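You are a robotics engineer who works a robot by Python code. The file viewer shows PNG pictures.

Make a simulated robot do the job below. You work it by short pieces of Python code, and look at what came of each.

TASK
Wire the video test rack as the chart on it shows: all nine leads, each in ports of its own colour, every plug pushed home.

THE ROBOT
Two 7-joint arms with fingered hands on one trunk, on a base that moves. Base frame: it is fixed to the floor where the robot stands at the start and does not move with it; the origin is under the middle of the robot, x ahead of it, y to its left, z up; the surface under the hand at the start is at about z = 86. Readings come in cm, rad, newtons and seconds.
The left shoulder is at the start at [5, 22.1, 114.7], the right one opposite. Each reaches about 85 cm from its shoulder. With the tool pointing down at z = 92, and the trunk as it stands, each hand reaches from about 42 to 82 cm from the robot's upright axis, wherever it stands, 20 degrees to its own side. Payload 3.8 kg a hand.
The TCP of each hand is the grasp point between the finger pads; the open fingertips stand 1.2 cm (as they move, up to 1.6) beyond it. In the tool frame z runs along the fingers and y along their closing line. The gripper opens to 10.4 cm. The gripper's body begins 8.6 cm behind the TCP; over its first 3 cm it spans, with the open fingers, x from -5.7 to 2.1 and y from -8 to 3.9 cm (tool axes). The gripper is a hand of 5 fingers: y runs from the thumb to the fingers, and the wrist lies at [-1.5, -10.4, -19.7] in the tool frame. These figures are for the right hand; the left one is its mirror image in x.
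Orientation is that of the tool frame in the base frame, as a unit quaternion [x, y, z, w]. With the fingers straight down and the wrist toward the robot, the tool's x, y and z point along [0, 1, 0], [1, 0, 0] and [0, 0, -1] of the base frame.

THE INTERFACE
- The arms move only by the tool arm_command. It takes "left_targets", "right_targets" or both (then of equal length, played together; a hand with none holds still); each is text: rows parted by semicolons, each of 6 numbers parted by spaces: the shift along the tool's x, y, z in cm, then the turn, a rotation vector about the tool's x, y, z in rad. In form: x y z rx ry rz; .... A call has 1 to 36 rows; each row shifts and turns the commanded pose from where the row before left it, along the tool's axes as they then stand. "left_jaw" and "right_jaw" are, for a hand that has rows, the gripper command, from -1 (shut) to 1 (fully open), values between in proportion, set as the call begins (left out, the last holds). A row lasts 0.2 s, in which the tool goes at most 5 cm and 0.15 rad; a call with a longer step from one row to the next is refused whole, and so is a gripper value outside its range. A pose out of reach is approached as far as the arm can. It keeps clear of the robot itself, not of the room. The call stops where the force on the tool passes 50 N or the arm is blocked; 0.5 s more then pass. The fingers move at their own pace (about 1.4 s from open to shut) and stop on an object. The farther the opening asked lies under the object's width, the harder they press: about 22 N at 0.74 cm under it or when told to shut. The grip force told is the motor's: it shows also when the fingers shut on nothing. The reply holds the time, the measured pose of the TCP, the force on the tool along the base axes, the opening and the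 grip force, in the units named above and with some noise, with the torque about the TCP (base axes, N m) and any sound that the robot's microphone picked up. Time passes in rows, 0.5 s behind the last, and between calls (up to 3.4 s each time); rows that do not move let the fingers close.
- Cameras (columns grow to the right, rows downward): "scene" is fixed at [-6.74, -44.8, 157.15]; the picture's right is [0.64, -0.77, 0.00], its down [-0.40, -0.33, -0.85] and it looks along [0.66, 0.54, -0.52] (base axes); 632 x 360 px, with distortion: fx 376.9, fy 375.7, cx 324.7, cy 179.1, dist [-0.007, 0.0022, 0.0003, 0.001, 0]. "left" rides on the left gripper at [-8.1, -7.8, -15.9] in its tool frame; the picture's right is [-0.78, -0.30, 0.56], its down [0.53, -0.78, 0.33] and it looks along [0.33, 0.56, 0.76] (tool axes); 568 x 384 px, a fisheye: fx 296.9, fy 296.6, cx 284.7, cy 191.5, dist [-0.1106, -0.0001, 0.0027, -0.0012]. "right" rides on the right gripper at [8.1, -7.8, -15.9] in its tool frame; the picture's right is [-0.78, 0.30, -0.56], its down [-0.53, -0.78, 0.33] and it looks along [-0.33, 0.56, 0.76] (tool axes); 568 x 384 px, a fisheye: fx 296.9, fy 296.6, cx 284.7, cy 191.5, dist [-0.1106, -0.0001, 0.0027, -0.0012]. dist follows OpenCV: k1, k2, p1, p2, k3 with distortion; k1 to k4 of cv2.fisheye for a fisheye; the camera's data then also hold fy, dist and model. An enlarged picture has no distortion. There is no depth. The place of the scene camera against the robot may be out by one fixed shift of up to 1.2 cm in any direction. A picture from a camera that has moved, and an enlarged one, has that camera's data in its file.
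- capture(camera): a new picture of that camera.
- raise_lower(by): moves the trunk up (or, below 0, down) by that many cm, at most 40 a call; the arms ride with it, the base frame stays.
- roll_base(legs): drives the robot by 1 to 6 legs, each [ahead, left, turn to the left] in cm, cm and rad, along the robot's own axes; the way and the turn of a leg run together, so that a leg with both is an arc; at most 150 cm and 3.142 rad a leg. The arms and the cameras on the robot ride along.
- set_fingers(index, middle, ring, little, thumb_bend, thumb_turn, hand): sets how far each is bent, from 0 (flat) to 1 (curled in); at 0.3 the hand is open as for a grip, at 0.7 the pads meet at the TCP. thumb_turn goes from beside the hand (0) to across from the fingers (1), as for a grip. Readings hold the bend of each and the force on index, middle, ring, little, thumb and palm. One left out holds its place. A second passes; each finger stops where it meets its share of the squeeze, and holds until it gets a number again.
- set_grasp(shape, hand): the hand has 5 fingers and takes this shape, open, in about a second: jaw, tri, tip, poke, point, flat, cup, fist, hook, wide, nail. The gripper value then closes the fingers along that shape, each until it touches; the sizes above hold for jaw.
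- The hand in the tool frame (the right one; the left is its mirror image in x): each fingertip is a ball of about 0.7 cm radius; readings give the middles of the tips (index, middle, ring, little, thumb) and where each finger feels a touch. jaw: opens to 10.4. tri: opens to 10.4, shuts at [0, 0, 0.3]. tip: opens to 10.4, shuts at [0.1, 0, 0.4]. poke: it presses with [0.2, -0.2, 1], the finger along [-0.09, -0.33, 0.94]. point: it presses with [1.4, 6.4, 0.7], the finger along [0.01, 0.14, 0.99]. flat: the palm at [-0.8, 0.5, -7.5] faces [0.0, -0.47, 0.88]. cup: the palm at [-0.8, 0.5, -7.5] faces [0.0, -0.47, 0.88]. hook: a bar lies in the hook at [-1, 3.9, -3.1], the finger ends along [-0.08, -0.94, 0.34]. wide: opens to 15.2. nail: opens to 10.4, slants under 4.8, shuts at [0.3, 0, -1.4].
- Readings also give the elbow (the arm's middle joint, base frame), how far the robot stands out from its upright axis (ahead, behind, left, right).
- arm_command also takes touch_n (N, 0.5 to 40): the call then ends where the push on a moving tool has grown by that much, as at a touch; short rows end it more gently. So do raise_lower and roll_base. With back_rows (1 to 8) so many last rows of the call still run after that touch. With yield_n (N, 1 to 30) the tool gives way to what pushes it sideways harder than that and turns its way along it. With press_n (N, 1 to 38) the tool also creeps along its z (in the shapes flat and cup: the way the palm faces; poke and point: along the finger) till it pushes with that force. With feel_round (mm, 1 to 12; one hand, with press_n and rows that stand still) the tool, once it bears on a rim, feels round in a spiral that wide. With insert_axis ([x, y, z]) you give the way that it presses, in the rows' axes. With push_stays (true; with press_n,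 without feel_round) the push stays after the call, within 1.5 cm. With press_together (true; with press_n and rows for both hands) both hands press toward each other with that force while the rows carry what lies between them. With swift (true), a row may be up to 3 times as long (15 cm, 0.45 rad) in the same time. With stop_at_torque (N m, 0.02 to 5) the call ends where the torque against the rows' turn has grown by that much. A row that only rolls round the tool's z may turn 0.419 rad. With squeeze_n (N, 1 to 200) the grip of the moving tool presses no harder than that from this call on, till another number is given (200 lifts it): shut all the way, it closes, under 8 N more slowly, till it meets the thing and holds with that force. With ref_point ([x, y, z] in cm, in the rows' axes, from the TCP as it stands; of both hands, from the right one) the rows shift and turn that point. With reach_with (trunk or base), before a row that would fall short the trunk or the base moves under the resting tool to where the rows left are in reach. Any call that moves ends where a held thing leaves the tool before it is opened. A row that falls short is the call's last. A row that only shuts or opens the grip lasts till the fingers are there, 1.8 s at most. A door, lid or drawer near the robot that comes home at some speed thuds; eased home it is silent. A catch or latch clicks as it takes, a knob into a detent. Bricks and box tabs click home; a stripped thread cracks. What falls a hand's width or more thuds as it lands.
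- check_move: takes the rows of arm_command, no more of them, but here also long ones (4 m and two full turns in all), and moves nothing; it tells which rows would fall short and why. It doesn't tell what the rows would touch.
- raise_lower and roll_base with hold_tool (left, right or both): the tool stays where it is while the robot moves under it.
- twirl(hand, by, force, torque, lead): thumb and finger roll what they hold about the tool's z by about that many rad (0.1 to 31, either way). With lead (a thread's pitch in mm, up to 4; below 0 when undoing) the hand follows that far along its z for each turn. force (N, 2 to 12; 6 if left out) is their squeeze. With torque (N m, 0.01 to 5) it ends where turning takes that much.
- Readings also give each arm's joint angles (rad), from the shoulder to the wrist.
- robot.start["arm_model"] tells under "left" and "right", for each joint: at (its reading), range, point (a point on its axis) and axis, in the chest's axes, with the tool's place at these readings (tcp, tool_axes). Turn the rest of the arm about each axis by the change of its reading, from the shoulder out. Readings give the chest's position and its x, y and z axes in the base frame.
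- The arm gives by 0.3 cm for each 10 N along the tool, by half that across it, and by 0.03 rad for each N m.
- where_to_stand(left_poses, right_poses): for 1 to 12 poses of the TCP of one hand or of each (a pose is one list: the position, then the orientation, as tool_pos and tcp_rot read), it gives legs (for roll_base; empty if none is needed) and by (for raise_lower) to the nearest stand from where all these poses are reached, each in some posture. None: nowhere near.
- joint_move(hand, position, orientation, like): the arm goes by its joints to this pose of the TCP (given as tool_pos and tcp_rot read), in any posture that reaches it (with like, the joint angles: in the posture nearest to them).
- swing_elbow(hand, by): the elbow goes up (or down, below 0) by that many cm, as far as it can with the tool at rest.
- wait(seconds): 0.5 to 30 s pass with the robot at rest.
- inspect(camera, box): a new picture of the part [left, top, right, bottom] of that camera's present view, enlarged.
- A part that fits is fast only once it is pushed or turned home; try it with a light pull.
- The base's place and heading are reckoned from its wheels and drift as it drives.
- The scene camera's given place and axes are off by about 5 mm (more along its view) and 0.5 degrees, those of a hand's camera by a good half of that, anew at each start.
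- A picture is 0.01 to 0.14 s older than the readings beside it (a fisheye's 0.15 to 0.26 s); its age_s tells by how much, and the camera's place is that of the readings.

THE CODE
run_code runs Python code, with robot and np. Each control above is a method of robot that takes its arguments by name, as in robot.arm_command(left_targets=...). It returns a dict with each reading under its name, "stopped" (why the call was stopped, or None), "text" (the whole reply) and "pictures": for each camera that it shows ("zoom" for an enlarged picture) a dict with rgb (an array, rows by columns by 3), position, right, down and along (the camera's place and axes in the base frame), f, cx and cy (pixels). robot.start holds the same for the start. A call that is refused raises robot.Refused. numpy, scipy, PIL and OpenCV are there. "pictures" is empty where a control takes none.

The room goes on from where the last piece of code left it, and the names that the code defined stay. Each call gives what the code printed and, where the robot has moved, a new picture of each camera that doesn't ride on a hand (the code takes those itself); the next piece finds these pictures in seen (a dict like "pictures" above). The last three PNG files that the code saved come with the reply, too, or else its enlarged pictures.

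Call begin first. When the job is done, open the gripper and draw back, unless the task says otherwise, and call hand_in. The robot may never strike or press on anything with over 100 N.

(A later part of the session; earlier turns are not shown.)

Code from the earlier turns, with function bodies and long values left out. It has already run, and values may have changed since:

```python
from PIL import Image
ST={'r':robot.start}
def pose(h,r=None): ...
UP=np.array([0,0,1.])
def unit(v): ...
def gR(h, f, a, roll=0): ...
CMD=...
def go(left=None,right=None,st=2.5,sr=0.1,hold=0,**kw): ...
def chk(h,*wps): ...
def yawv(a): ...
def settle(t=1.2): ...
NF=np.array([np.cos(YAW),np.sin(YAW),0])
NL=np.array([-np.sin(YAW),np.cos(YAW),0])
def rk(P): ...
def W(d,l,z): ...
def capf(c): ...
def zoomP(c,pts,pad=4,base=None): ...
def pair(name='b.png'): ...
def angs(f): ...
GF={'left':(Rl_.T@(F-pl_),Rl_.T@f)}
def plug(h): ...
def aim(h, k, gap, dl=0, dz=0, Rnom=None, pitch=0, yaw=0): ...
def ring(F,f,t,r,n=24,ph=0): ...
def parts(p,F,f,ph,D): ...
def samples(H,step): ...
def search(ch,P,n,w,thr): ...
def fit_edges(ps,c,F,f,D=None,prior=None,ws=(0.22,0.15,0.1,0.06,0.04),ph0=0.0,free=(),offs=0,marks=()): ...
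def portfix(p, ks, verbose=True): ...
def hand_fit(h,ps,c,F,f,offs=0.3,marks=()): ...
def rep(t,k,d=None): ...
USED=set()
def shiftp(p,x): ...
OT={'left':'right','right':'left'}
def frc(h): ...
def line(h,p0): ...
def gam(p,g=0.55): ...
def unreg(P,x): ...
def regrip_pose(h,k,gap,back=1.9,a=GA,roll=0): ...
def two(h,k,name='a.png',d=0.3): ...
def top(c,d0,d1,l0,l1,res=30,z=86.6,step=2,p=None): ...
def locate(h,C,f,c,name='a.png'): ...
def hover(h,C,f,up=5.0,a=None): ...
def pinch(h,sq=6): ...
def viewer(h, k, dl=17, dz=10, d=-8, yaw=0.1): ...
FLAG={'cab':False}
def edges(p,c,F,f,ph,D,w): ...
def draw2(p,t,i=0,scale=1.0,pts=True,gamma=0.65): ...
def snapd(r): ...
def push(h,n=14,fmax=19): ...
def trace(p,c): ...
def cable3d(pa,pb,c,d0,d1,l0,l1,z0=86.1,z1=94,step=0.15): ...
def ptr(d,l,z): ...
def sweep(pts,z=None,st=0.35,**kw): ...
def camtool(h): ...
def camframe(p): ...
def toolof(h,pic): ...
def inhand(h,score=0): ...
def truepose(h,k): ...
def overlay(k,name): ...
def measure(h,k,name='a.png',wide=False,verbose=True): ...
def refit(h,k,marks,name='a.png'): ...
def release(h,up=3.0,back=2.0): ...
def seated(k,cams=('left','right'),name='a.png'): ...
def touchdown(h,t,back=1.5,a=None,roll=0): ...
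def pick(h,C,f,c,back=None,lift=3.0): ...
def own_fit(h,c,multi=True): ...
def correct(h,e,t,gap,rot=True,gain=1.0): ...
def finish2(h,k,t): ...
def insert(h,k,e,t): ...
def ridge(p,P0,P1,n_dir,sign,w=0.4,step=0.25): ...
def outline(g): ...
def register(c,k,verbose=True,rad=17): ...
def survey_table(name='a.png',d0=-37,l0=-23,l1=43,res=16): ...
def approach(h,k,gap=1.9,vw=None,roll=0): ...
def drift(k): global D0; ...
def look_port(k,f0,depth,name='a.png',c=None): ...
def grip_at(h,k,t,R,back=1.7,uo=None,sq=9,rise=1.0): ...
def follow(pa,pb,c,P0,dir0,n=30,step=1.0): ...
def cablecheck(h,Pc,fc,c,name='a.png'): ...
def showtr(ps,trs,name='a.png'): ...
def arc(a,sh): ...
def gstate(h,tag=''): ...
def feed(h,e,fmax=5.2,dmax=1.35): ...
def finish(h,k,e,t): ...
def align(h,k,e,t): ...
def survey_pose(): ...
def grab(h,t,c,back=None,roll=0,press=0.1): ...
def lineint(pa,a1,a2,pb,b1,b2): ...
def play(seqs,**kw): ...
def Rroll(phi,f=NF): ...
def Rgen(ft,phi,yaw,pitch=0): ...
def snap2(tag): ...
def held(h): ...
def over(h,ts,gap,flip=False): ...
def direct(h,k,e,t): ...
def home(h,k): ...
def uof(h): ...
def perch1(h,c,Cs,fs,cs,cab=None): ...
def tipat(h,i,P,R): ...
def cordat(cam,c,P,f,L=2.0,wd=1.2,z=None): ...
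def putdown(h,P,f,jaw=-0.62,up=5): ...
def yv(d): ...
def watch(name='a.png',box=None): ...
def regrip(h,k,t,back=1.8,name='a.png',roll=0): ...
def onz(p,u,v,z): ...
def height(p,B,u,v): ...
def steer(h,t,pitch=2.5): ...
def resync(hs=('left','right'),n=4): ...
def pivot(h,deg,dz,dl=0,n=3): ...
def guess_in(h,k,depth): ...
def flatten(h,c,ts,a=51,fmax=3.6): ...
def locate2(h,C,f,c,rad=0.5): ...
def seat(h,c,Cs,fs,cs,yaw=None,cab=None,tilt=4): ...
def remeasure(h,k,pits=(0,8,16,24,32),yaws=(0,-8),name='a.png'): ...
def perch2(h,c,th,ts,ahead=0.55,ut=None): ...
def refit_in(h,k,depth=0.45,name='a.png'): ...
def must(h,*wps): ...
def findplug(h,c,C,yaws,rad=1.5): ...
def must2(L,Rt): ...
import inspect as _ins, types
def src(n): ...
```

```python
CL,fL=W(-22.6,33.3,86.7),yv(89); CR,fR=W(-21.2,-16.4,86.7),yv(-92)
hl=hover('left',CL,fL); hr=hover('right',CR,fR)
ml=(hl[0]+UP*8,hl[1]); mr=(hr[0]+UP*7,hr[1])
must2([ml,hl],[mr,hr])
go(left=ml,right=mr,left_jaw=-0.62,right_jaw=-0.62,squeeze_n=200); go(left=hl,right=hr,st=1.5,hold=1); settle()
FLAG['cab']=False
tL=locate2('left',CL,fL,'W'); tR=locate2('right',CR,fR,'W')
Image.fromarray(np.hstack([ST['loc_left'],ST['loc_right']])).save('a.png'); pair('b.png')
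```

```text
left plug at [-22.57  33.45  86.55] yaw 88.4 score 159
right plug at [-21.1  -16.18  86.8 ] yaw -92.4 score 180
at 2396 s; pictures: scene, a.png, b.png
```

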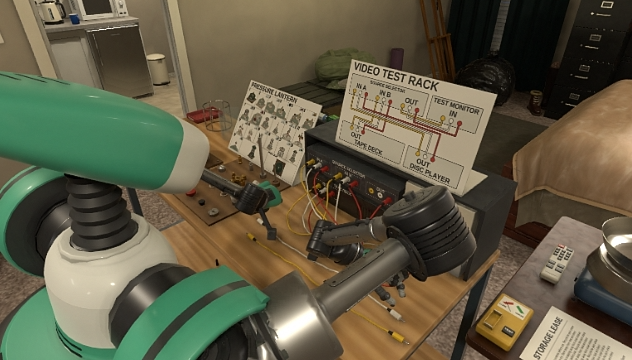

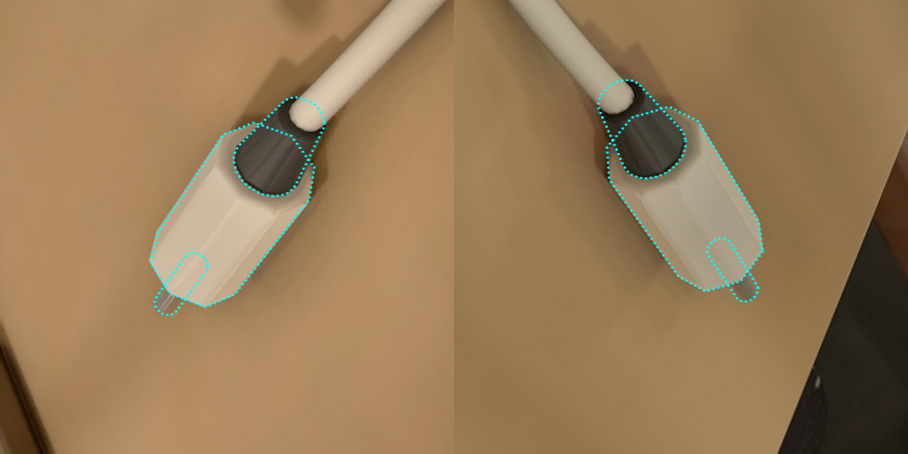

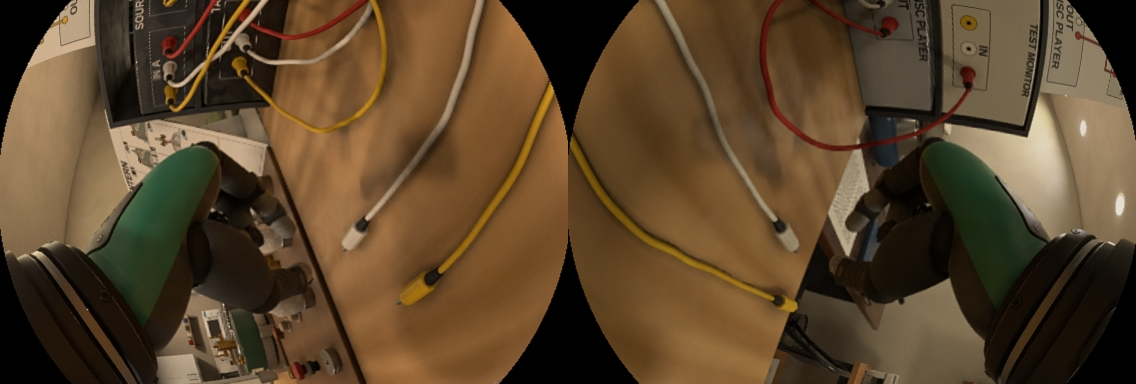

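```python
grab('left',tL,'W',back=1.6); imL=ST['own']
tR=locate2('right',tR['C'],unit(np.r_[tR['f'][:2],0]),'W')
Image.fromarray(np.hstack([imL,ST['loc_right']])).save('a.png'); print(uof('left'))
```

```text
STOPPED: stopped in row 12 (left hand): the force on the tool changed by as much as was asked; the commanded p
left down: z 87.17 off [0.05 0.05] [-1.4  0.1  2.5]
pressed open 2.04 N 8.7 5.0 motor 3.7 F [ 0.6 -0.3  4.3] [[-0.1, 1.33, 0.15], [-0.07, -1.01, 0.03]] [[-0.13, 1.01, 0.61], [-0.11, -0.36, 0.23]]
left pinch open 1.34 ff 8.1 4.6 F [ 0.5 -0.6  4.8] z 87.26 [[-0.13, 1.2, 0.23], [0.02, -1.07, 0.2]] [[-0.18, 1.05, 0.72], [-0.14, -0.44, 0.34]]
lifted open 1.31 N 1.5 1.6 motor 2.6 F [ 0.   0.1 -0. ] [[-0.08, 1.31, 0.36], [0.0, -1.09, 0.32]] [[-0.08, 0.67, 0.4], [-0.08, -0.5, 0.43]]
  in hand: grip 1.29 behind front, axis u -0.51 y 0.06 pitch 2.6 yaw 0.9 score 115
right plug at [-20.7  -16.04  86.8 ] yaw -93.2 score 179
(np.float64(-0.5118167047600921), np.float64(1.2870012167618332))
at 2409 s; pictures: scene, a.png
```

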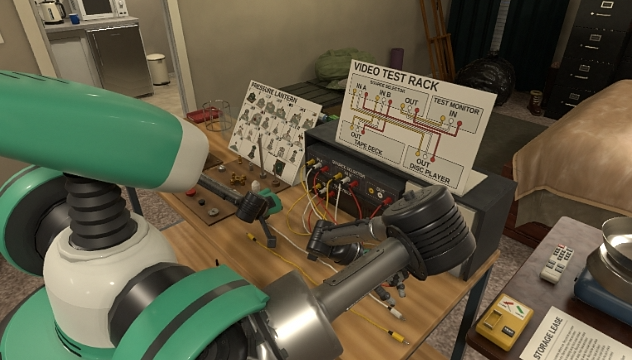

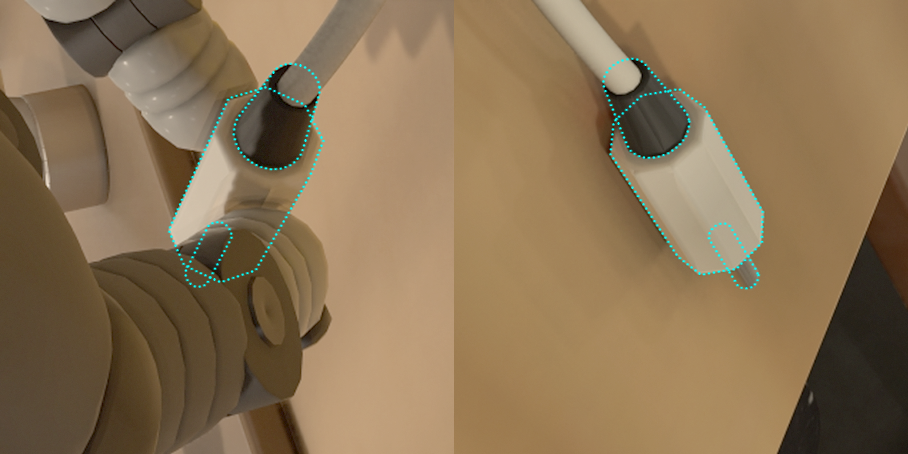

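```python
Cs,fs=W(-28.95,29.6,86.65),yv(91)
P,R=over('left',dict(C=Cs,f=fs),1.5); must('left',(P,R),(P-UP*1.6,R))
ok=seat('left','W',Cs,fs,'Y'); print(ok, uof('left'))
```

```text
open 1.31 N 1.5 1.6 motor 3.6 F [ 0.  -0.1 -0.2] [[-0.08, 1.31, 0.36], [0.0, -1.09, 0.32]] [[-0.14, 0.69, 0.36], [-0.15, -0.53, 0.42]]
  in hand: grip 1.29 behind front, axis u -0.52 y 0.06 pitch 2.8 yaw 0.8 score 113
left plug at [-28.77  29.62  86.55] yaw 90.4 score 152
rel [-0.38  0.02  2.89]
rest z 88.43 open 1.31 N 1.9 1.7 motor 2.7 F [0.5 0.4 1.4] [[-0.08, 1.31, 0.36], [0.11, -1.13, 0.29]] [[-0.04, 0.77, 0.47], [-0.03, -0.51, 0.29]]
loose 1.66 open 1.76 N 0.1 0.0 motor 0.0 F [0.1 0.2 0.6] [[-0.06, 1.53, 0.43], [-0.06, -1.46, 0.3]] [None, None]
 down 0.03 open 1.62 N 0.0 0.0 motor 0.1 F [1.4 0.4 0.1] [[-0.06, 1.53, 0.43], [0.08, -1.56, 0.3]] [None, None]
  in hand: grip 1.08 behind front, axis u -0.32 y -0.05 pitch 0.3 yaw -6.0 score 110
left pinch open 0.84 ff 5.8 5.6 F [0.1 0.2 0. ] z 88.19 [[-0.14, 1.06, 0.44], [0.03, -1.28, 0.31]] [[-0.27, 0.49, 0.39], [-0.02, -0.67, 0.4]]
lifted open 0.71 N 5.6 5.6 motor 5.6 F [ 0.3  0.1 -0.2] [[-0.14, 1.06, 0.44], [0.03, -1.28, 0.31]] [[-0.18, 0.49, 0.46], [-0.06, -0.64, 0.34]]
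  in hand: grip 1.60 behind front, axis u -0.57 y -0.06 pitch 0.8 yaw -5.2 score 109
True (np.float64(-0.5652974108288877), np.float64(1.5950958225429794))
at 2427 s; pictures: scene, b.png, a.png
```

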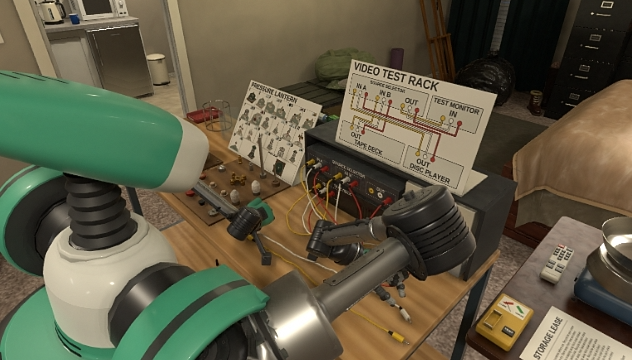

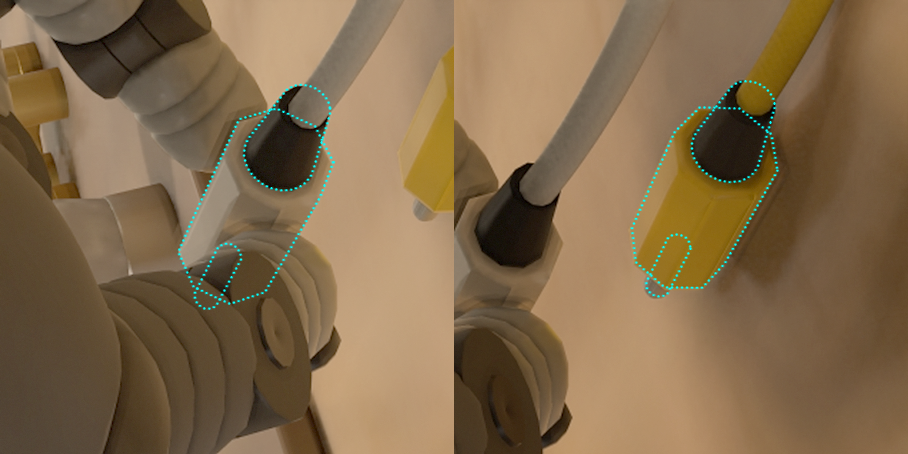

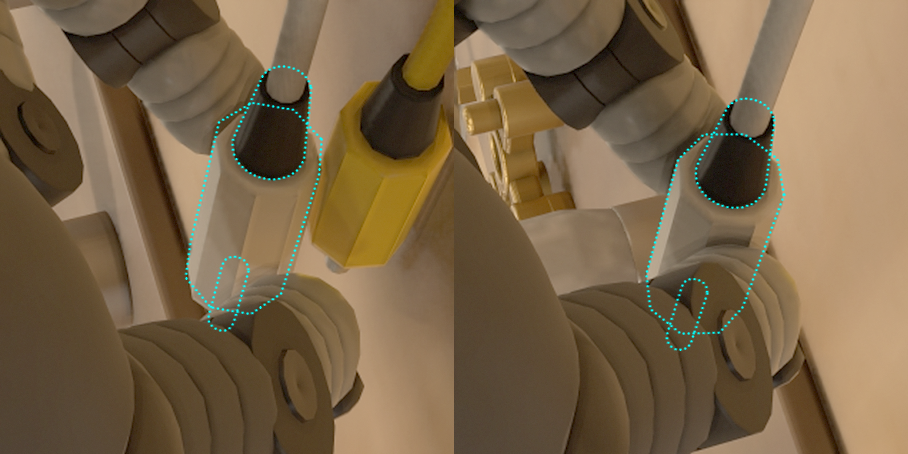

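```python
tR=locate2('right',tR['C'],unit(np.r_[tR['f'][:2],0]),'W')
Image.fromarray(ST['loc_right']).save('a.png'); pair('b.png'); gstate('left')
```

```text
right plug at [-20.88 -15.35  86.8 ] yaw -112.6 score 41
 open 0.71 N 5.6 5.6 motor 5.6 F [ 0.3  0.1 -0.2] [[-0.14, 1.06, 0.44], [0.03, -1.28, 0.31]] [[-0.18, 0.49, 0.46], [-0.06, -0.64, 0.34]]
at 2427 s; pictures: a.png, b.png
```

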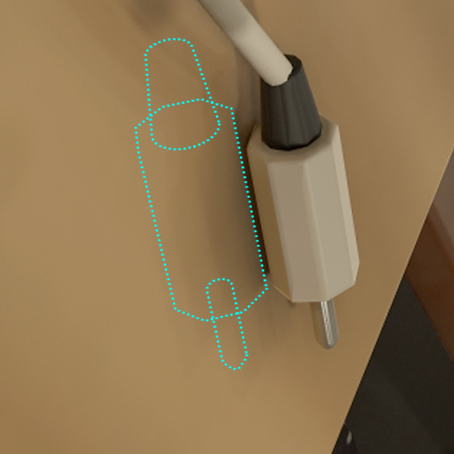

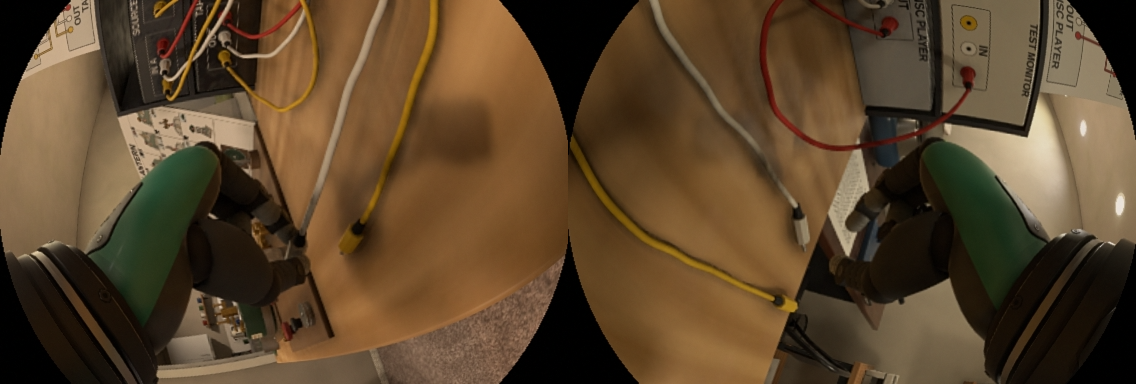

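```python
tR=locate2('right',W(-19.8,-16.2,86.8),yv(-112),'W',rad=0.6)
Image.fromarray(ST['loc_right']).save('a.png')
f=unit(np.r_[tR['f'][:2],0]); hv=hover('right',tR['C'],f); print(chk('right',hv,(hv[0]-UP*5,hv[1]))[:300])
```

```text
right plug at [-19.5  -17.65  86.8 ] yaw -112.9 score 171
every row is in reach
right fingertips at the last pose, as now bent (base frame): [[50.5, -23.1, 86.5], [50.2, -19.4, 90.8], [49.6, -19.8, 92.5], [49.3, -20.0, 93.7], [47.5, -21.4, 86.6]]
at 2427 s; pictures: scene, a.png
```

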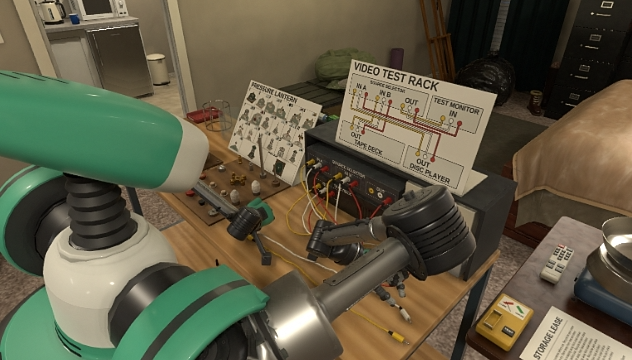

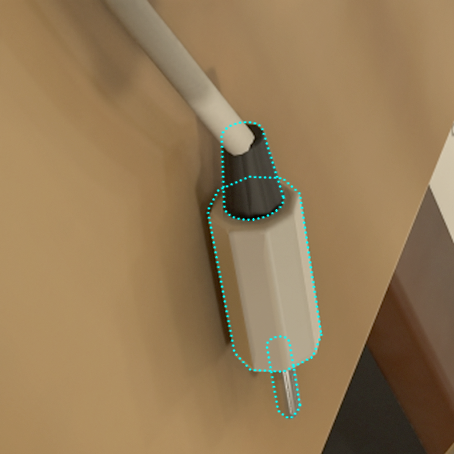

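```python
p,R=CMD['left']; tg=(p+NL*3.8-NF*0.5,R); must('left',tg)
go(left=tg,st=0.4,touch_n=2.5); settle(); gstate('left')
im=top('right',-30,-10,-24,-4,30); 
tR=findplug('right','W',W(-20,-15,86.8),(-80,-90,-100,-110))
Image.fromarray(ST['loc_right']).save('a.png'); pair('b.png')
```

```text
open 0.55 N 5.2 5.1 motor 5.4 F [-0.   0.  -0.2] [[-0.1, 1.01, 0.51], [0.02, -1.17, 0.32]] [[-0.26, 0.59, 0.46], [-0.1, -0.62, 0.43]]
coarse [-19.96 -14.46  86.8 ] [-86.8   0. ] 0.6801346801346801
right plug at [-20.03 -14.29  86.8 ] yaw -87.2 score 180
at 2430 s; pictures: scene, a.png, b.png
```

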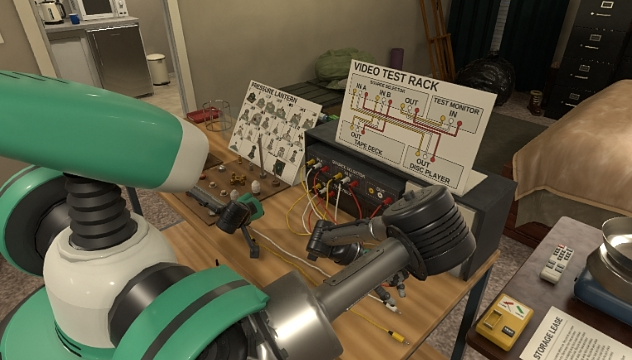

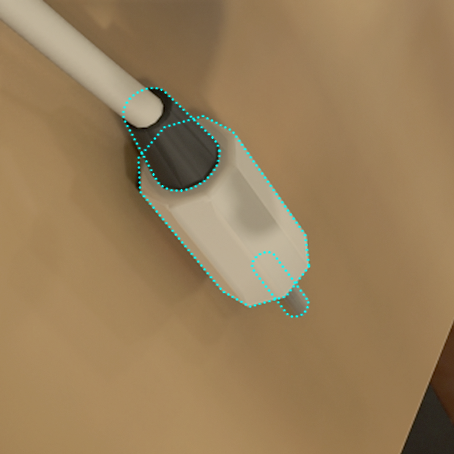

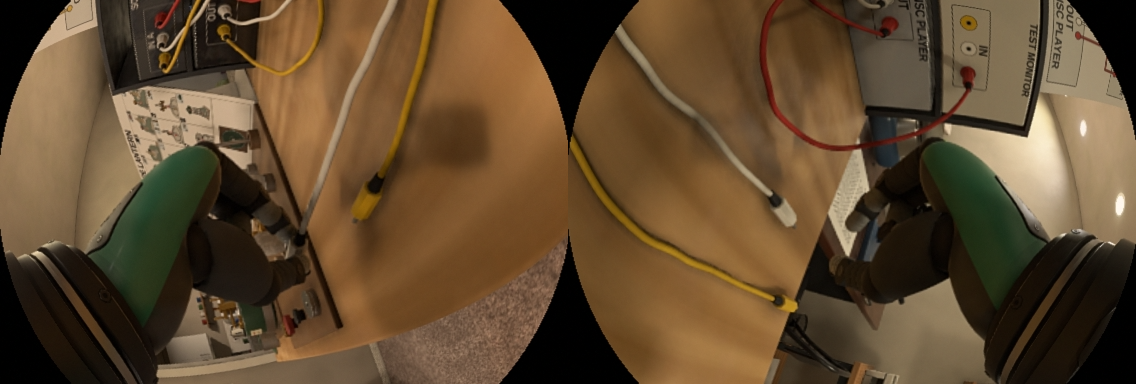

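```python
own_fit('left','W'); imL=ST['own']; print(uof('left'))
f=unit(np.r_[tR['f'][:2],0]); hv=hover('right',tR['C'],f); must('right',hv,(hv[0]-UP*5,hv[1]))
go(right=hv,hold=1); settle(); tR=locate2('right',tR['C'],f,'W'); gstate('left')
if tR['score']>120:
    grab('right',tR,'W',back=1.6); gstate('left')
own_fit('left','W')
Image.fromarray(np.hstack([imL,ST['own']])).save('b.png')
own_fit('right','W'); Image.fromarray(np.hstack([ST['loc_right'],ST['own']])).save('a.png')
```

```text
in hand: grip 1.60 behind front, axis u -0.58 y -0.04 pitch 1.2 yaw -7.3 score 115
(np.float64(-0.5760252438966865), np.float64(1.6008426384436096))
right plug at [-20.07 -14.04  86.8 ] yaw -86.7 score 178
 open 0.55 N 5.2 4.9 motor 6.4 F [ 0.1 -0.1 -0. ] [[-0.1, 1.01, 0.51], [0.02, -1.17, 0.32]] [[-0.24, 0.58, 0.5], [-0.08, -0.67, 0.42]]
STOPPED: stopped in row 11 (right hand): the force on the tool changed by as much as was asked; the commanded 
right down: z 87.05 off [0.14 0.25] [-0.6 -1.1  1.2]
pressed open 2.13 N 0.0 2.6 motor 0.1 F [ 0.4 -0.4  2.7] [[-0.01, 1.56, 0.29], [-0.11, -1.81, 0.23]] [None, [0.22, -2.11, 1.2]]
right pinch open 0.56 ff 9.9 6.9 F [0.9 0.2 3.6] z 87.23 [[0.09, 1.1, 0.34], [0.02, -1.1, 0.24]] [[0.21, 0.84, 0.72], [0.11, -0.53, 0.37]]
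lifted open 0.77 N 4.0 4.0 motor 2.9 F [ 0.2  0.2 -0.4] [[0.09, 1.1, 0.34], [0.01, -1.24, 0.33]] [[0.09, 0.59, 0.48], [0.09, -0.57, 0.48]]
  in hand: grip 1.96 behind front, axis u -0.47 y 0.10 pitch 0.6 yaw 2.5 score 62
 open 0.66 N 5.6 5.7 motor 5.6 F [ 0.  -0.2 -0.3] [[-0.1, 1.01, 0.43], [-0.01, -1.25, 0.32]] [[-0.1, 0.5, 0.41], [0.04, -0.65, 0.49]]
  in hand: grip 1.60 behind front, axis u -0.54 y -0.07 pitch 1.6 yaw -7.2 score 118
  in hand: grip 1.93 behind front, axis u -0.48 y 0.10 pitch -0.8 yaw 3.6 score 62
at 2446 s; pictures: scene, b.png, a.png
```

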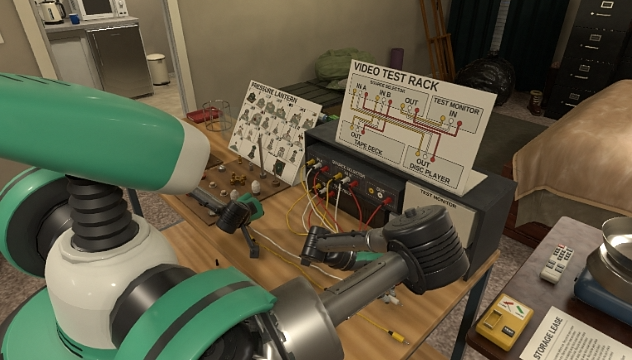

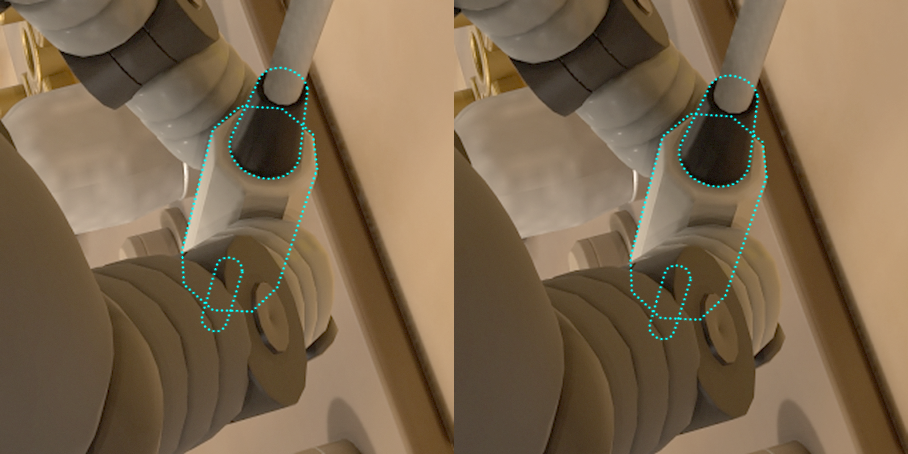

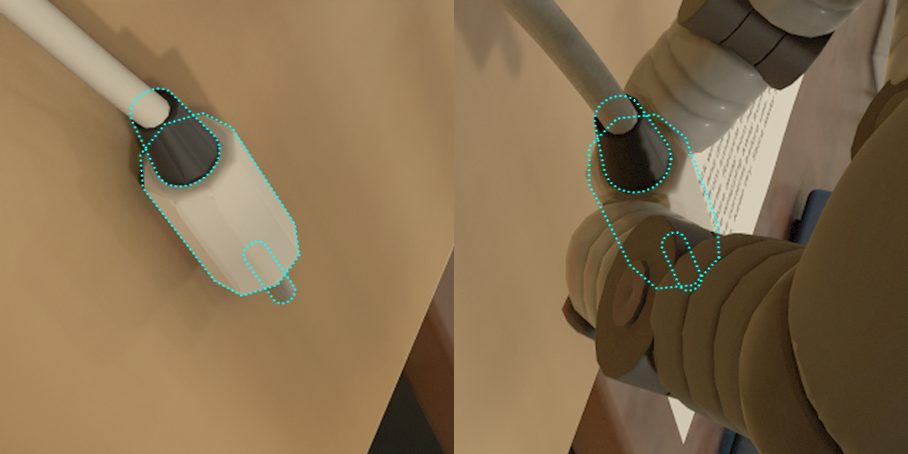

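```python
L1=(W(-27,29,95),gR('left',yv(80),45)); L2=(W(-22,20,101),gR('left',yv(45),45)); L3=(W(-12,9,104),gR('left',yv(3),45))
R1=(W(-21,-14,95),gR('right',yv(-78),45)); R2=(W(-19,-14,102),gR('right',yv(-45),45)); R3=(W(-12,-12,107),gR('right',yv(-3),45))
must2([L1,L2,L3],[R1,R2,R3])
go(left=L1,right=R1,st=0.8,sr=0.05,touch_n=3); gstate('left'); gstate('right')
go(left=L2,right=R2,st=0.9,sr=0.05,touch_n=3); gstate('left'); gstate('right')
go(left=L3,right=R3,st=0.9,sr=0.05,touch_n=3); settle(); gstate('left'); gstate('right')
own_fit('left','W'); a=ST['own']; own_fit('right','W'); Image.fromarray(np.hstack([a,ST['own']])).save('a.png'); pair('b.png')
```

```text
open 0.64 N 5.1 5.2 motor 6.4 F [-0.4 -1.   0.1] [[-0.1, 1.01, 0.43], [-0.01, -1.25, 0.32]] [[-0.12, 0.56, 0.39], [0.03, -0.67, 0.36]]
 open 0.77 N 3.9 3.9 motor 3.0 F [-0.2  0.6  0. ] [[0.09, 1.1, 0.34], [0.01, -1.24, 0.33]] [[0.1, 0.6, 0.49], [0.1, -0.55, 0.36]]
 open 0.64 N 5.2 5.1 motor 6.4 F [-0.3  0.9 -0.5] [[-0.1, 1.01, 0.43], [-0.01, -1.25, 0.32]] [[-0.1, 0.44, 0.39], [-0.02, -0.65, 0.4]]
 open 0.28 N 3.8 3.7 motor 2.9 F [ 0.3  1.4 -0.1] [[0.18, 1.24, 0.52], [0.05, -1.15, 0.38]] [[0.12, 0.76, 0.49], [0.09, -0.49, 0.58]]
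 open 0.64 N 5.8 5.8 motor 5.9 F [ 0.  -0.2 -0.2] [[-0.1, 1.01, 0.43], [-0.06, -1.34, 0.26]] [[-0.12, 0.47, 0.38], [0.04, -0.7, 0.4]]
 open 0.27 N 3.8 3.8 motor 3.1 F [-0.   0.  -0.4] [[0.18, 1.24, 0.52], [0.05, -1.15, 0.38]] [[0.19, 0.69, 0.48], [0.11, -0.5, 0.48]]
  in hand: grip 1.58 behind front, axis u -0.56 y -0.09 pitch 4.0 yaw -5.7 score 125
  in hand: grip 2.18 behind front, axis u -0.65 y 0.15 pitch 7.6 yaw -3.4 score 87
at 2463 s; pictures: scene, a.png, b.png
```

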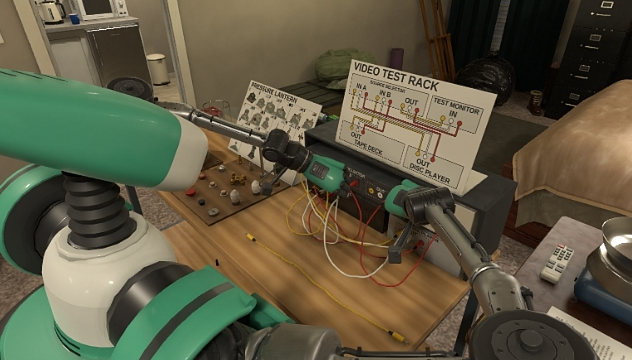

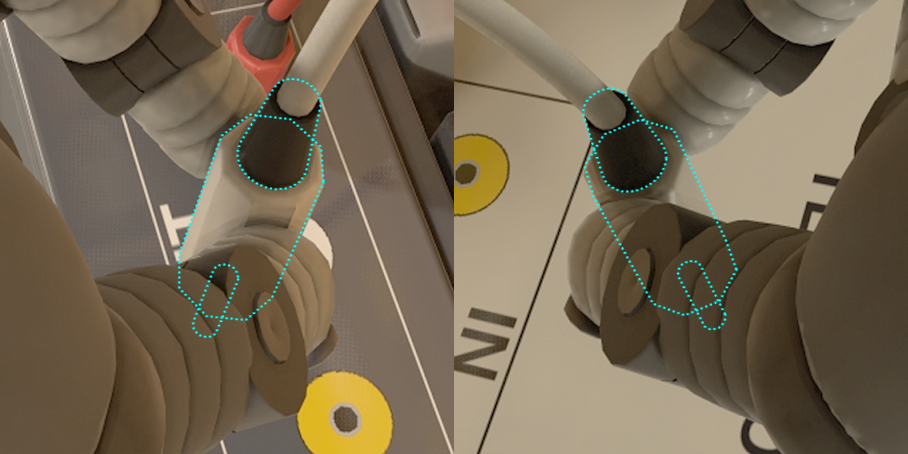

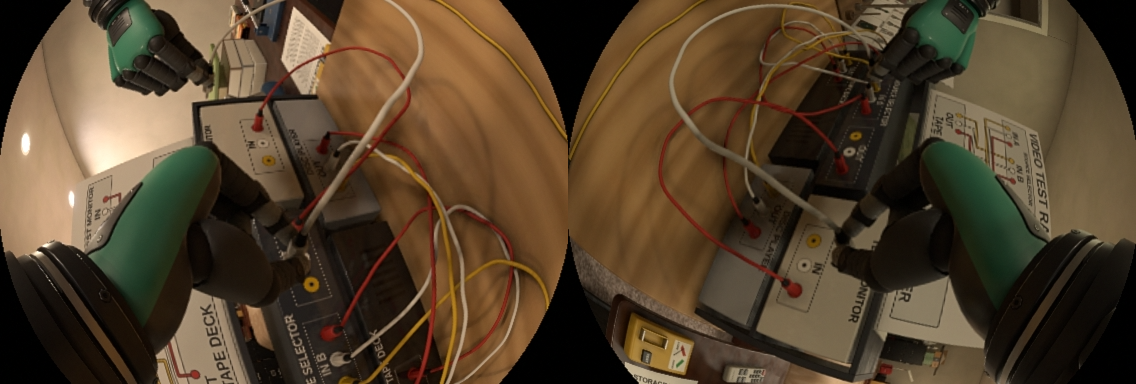

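```python
def cross_view(h,c,fit=True):
    base=capf(h); p,R=toolof(h,base); F,f=p+R@GF[h][0],R@GF[h][1]
    box=[F+f*1.8,F-f*4.2,F+UP*1.7,F-UP*1.7,F+R[:,1]*1.5,F-R[:,1]*1.5]
    zo=zoomP(h,box,base=base); zt=zoomP(OT[h],box)
    best=None
    for dz in (0,0.4,-0.4):
        for dd in (0,0.4,-0.4):
            t=fit_edges([zt],c,F+UP*dz+f*dd,f,ws=(0.25,0.15,0.08,0.04),prior=lambda Fx,g:np.array([(Fx-F)@unit(F-zt['position'])*3]))
            if best is None or t['score']>best['score']: best=t
    print(h,'other view score',round(best['score']),angs(best['f']))
    return draw2(zt,best,0,1.0,pts=False,gamma=0.55)
a=cross_view('right','W'); b=cross_view('left','W')
Image.fromarray(np.hstack([a,b])).save('a.png'); gstate('right')
```

```text
right other view score 74 [-1.6  0.4]
left other view score 129 [5.5 3.9]
 open 0.27 N 3.8 3.8 motor 3.1 F [-0.   0.  -0.4] [[0.18, 1.24, 0.52], [0.05, -1.15, 0.38]] [[0.19, 0.69, 0.48], [0.11, -0.5, 0.48]]
at 2463 s; pictures: a.png
```

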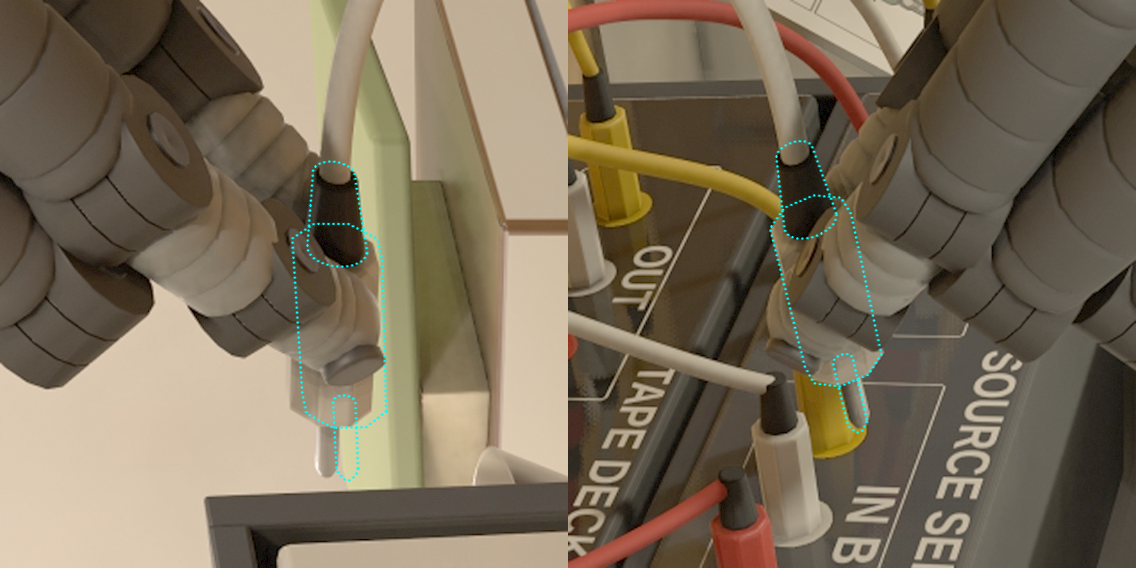

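```python
k='OW'; h='left'
vw=viewer(h,k,dl=17,dz=8); tg=aim(h,k,1.8); mid=(tg[0]-NF*3+UP*1.5,tg[1])
must2([mid,tg],[vw,vw])
go(left=mid,right=vw,st=0.8,sr=0.05,touch_n=3); go(left=tg,st=0.4,touch_n=2.5); settle()
gstate('left'); gstate('right'); own_fit(h,'W'); e,t=measure(h,k,wide=True)
```

```text
open 0.67 N 5.7 5.8 motor 5.8 F [ 0.1  0.1 -0.1] [[-0.1, 1.01, 0.43], [-0.06, -1.34, 0.26]] [[-0.16, 0.5, 0.32], [-0.02, -0.68, 0.36]]
 open 0.27 N 3.6 3.6 motor 2.9 F [-0.3 -0.1 -0.2] [[0.18, 1.24, 0.52], [0.05, -1.15, 0.38]] [[0.25, 0.74, 0.62], [0.11, -0.5, 0.54]]
  in hand: grip 1.58 behind front, axis u -0.56 y -0.09 pitch 4.1 yaw -6.1 score 129
  reg left ['OY'] OOOODDDD shift [0.28, 0.11, 0.07] res [0.005, 0.009, 0.012]
  reg right ['OY', 'OW'] OOOODDDD shift [0.23, 0.15, -0.06] res [0.002, 0.01, 0.01]
tip-port (d,l,z) [-1.675, 0.319, -0.123] yaw,pitch [-0.1 -0.2] score 247 offs [ 0.01 -0.    0.01]
  in hand: grip 1.63 behind front, axis u -0.59 y -0.06 pitch 3.9 yaw -5.9 score 0
at 2470 s; pictures: scene, a.png
```

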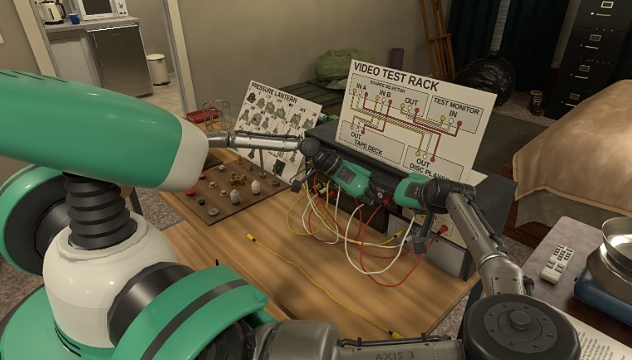

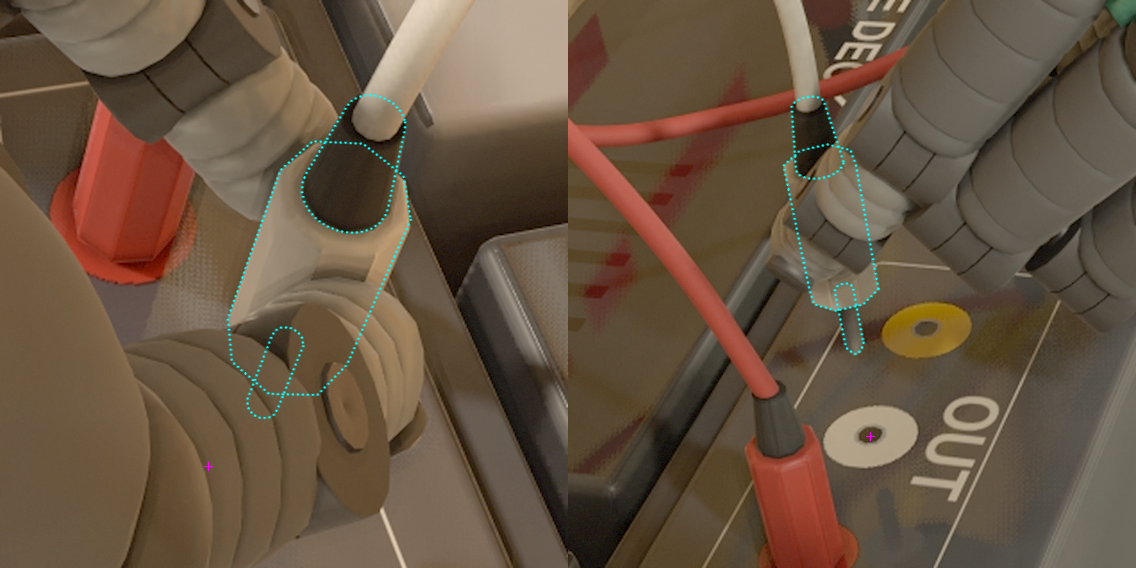

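```python
go(left=(None,None),left_jaw=-1,squeeze_n=7); ok=insert(h,k,e,t); print(ok); gstate('right')
```

```text
tip-port (d,l,z) [-0.845, -0.145, -0.024] yaw,pitch [-2.7 -0.4] score 224 offs [ 0.01 -0.    0.02]
  in hand: grip 1.63 behind front, axis u -0.60 y -0.05 pitch 3.5 yaw -3.1 score 0
tip-port (d,l,z) [-0.367, 0.019, 0.088] yaw,pitch [-3.  -0.6] score 227 offs [ 0.01 -0.    0.02]
  in hand: grip 1.60 behind front, axis u -0.58 y -0.07 pitch 3.4 yaw -3.0 score 0
  cmd depth -0.07 F [ 0.  -0.  -0.3] (6.6, 6.7) 0.74 
  cmd depth 0.10 F [-0.6  0.1 -0.3] (6.9, 6.6) 0.73 
  cmd depth 0.40 F [-2.2 -0.2  0.2] (7.2, 6.6) 0.73 
  cmd depth 0.57 F [-4.1 -0.7 -0.6] (7.5, 6.6) 0.92 
  cmd depth 0.74 F [-4.6 -1.3  0.7] (8.0, 6.6) 0.93 
  cmd depth 0.91 F [-4.7 -0.2 -0.4] (7.9, 6.7) 0.93 
  cmd depth 1.08 F [-5.9 -0.1 -0.3] (7.6, 7.0) 0.94 
tip-port (d,l,z) [0.677, -0.084, -0.006] yaw,pitch [-2.4 -3.1] score 238 offs [ 0.   -0.    0.01]
  in hand: grip 1.43 behind front, axis u -0.60 y -0.00 pitch 1.2 yaw -3.6 score 0
tip-port (d,l,z) [0.683, -0.048, -0.15] yaw,pitch [-2.7 -6.3] score 79 offs [0.01 0.   0.02]
  in hand: grip 1.33 behind front, axis u -0.55 y -0.06 pitch -6.3 yaw 2.4 score 0
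plug not firm
False
 open 0.51 N 3.9 4.1 motor 2.4 F [ 0.1 -0.2  0.1] [[0.12, 1.06, 0.54], [-0.02, -1.23, 0.25]] [[0.08, 0.67, 0.47], [0.1, -0.56, 0.38]]
at 2489 s; pictures: scene, a.png
```

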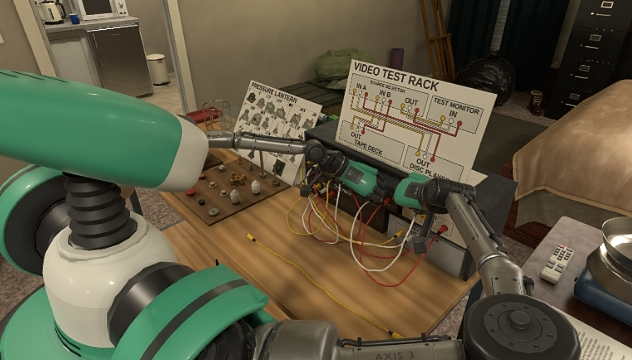

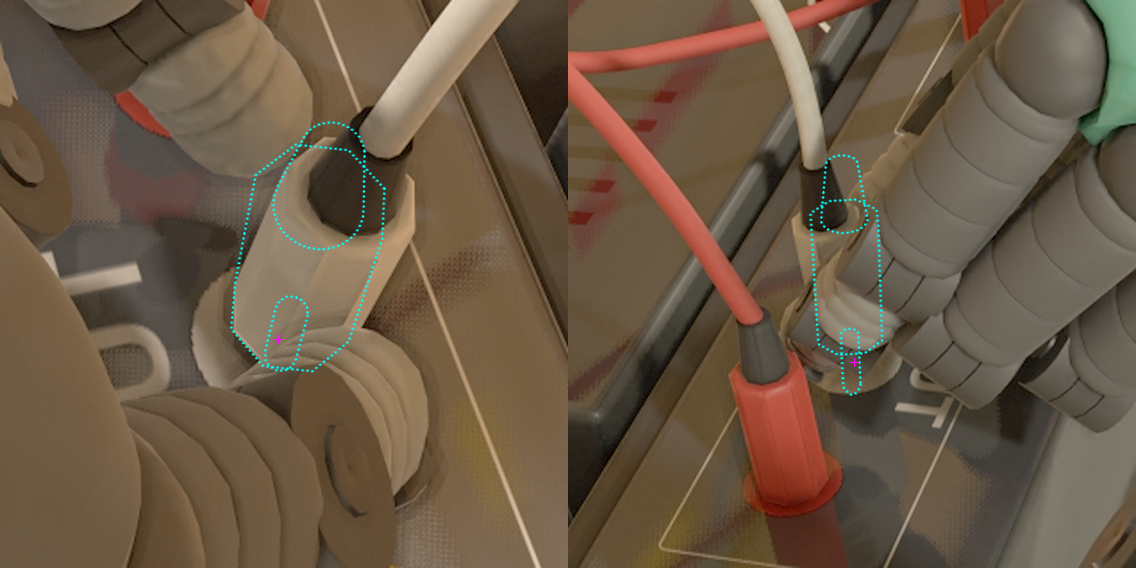

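```python
e,t=refit_in(h,k,0.68); gstate(h)
```

```text
tip-port (d,l,z) [0.697, -0.017, 0.031] yaw,pitch [-1.7  1.2] score 271 offs [ 0. -0.  0.]
  in hand: grip 1.32 behind front, axis u -0.72 y -0.05 pitch 1.3 yaw 1.4 score 0
 open 1.68 N 0.1 0.0 motor 0.0 F [-0.2 -0.4  0.2] [[-0.09, 1.61, 0.56], [0.04, -1.7, 0.34]] [None, None]
at 2489 s; pictures: a.png
```

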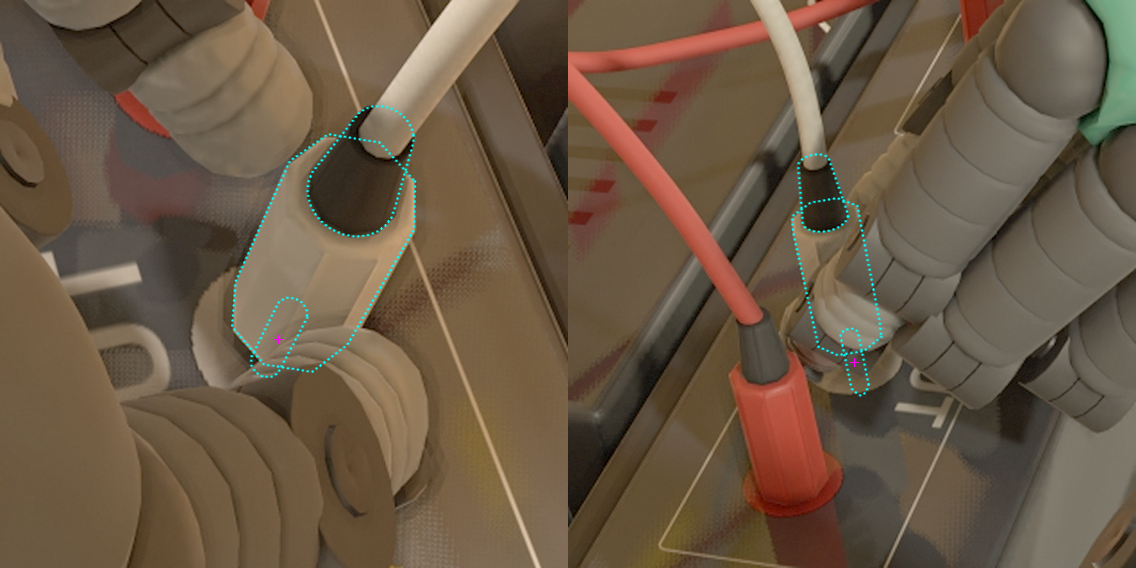

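```python
USED.add(k); ok=finish2(h,k,t); print(ok); gstate('right')
```

```text
tip-port (d,l,z) [0.679, 0.001, 0.049] yaw,pitch [-1.3  1.5] score 264 offs [ 0.01 -0.    0.01]
  in hand: grip 1.40 behind front, axis u -0.73 y -0.11 pitch 1.5 yaw 1.1 score 0
  shift [-0.4   0.07 -0.29]
  shift [-0.02  0.   -0.05]
  grip 15.2 15.0 0.91 [ 1.  -0.3  0. ]
  moved [ 0.03  0.01 -0.03] F [-1.4 -0.8  0.8] 16.2 15.3 0.91 
  moved [ 0.14 -0.13  0.04] F [-6.   0.3  1.4] 15.6 15.7 0.9 
  moved [ 0.18 -0.14  0.13] F [-8.8 -1.4  1.6] 16.2 15.3 0.9 
  moved [ 0.23 -0.18  0.12] F [-10.7  -0.2   1.3] 15.9 15.7 0.92 
  moved [ 0.32 -0.26  0.05] F [-12.4  -0.5   1.5] 16.2 16.5 0.91 
  moved [0.77 0.01 0.16] F [-9.6 -0.7  1.4] 16.1 15.4 0.92 SNAP
  moved [ 0.82 -0.08  0.26] F [-11.    1.    1.3] 16.0 17.2 0.84 
  moved [ 0.86 -0.08  0.3 ] F [-13.6   1.1   0.6] 16.0 17.3 0.84 
  last [-16.8   1.5   0.5]
released [-3.6 -0.3  2. ] [-0.6  0.1  0.1] 1.86
OW SEAT gap (d,l,z) [-0.02, 0.02, 0.02] [-0.3  0.4] 332
True
 open 0.29 N 3.5 3.7 motor 3.4 F [0.2 0.1 0. ] [[0.18, 1.06, 0.49], [0.18, -1.15, 0.39]] [[0.21, 0.59, 0.59], [0.07, -0.62, 0.48]]
at 2513 s; pictures: scene, a.png
```

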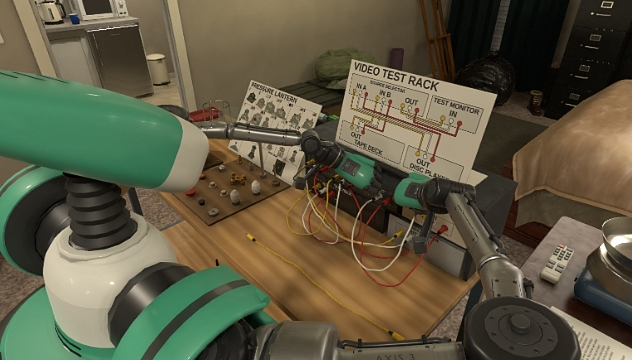

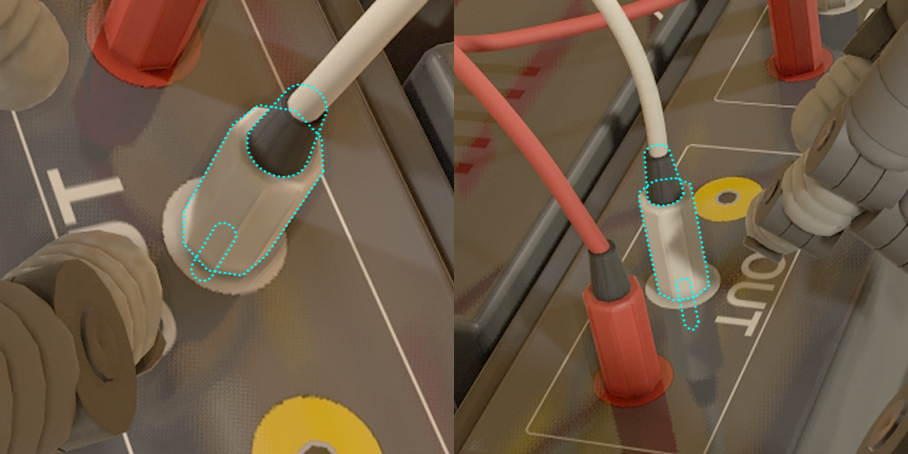

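```python
k='MW'; h='right'
own_fit(h,'W')
vw=viewer(h,k,dl=17,dz=8); tg=aim(h,k,1.8,Rnom=gR(h,NF,45,-10)); mid=(tg[0]-NF*2.5+UP*2,tg[1])
must2([vw,vw],[mid,tg])
go(left=vw,st=1.2); go(right=mid,st=0.6,sr=0.04,touch_n=3); go(right=tg,st=0.4,touch_n=2.5); settle()
gstate(h); own_fit(h,'W'); e,t=measure(h,k,wide=True)
```

```text
in hand: grip 2.16 behind front, axis u -0.69 y 0.11 pitch 9.2 yaw -2.1 score 105
 open 0.44 N 3.6 3.9 motor 3.4 F [-0.2  0.2 -0.4] [[0.18, 1.06, 0.49], [-0.07, -1.12, 0.27]] [[0.2, 0.61, 0.5], [0.13, -0.59, 0.47]]
  in hand: grip 2.18 behind front, axis u -0.68 y 0.12 pitch 10.6 yaw -2.7 score 121
  reg right [] DDDDMMMM shift [0.15, 0.07, -0.03] res [0.004, 0.007, 0.012]
  reg left ['MY', 'MW'] DDDDMMM shift [0.06, 0.13, 0.04] res [0.004, 0.008, 0.009]
tip-port (d,l,z) [-1.537, -0.141, 0.233] yaw,pitch [-1.8  3.6] score 151 offs [ 0.01 -0.    0.02]
  in hand: grip 2.26 behind front, axis u -0.71 y 0.14 pitch 12.4 yaw -4.6 score 0
at 2521 s; pictures: scene, a.png
```

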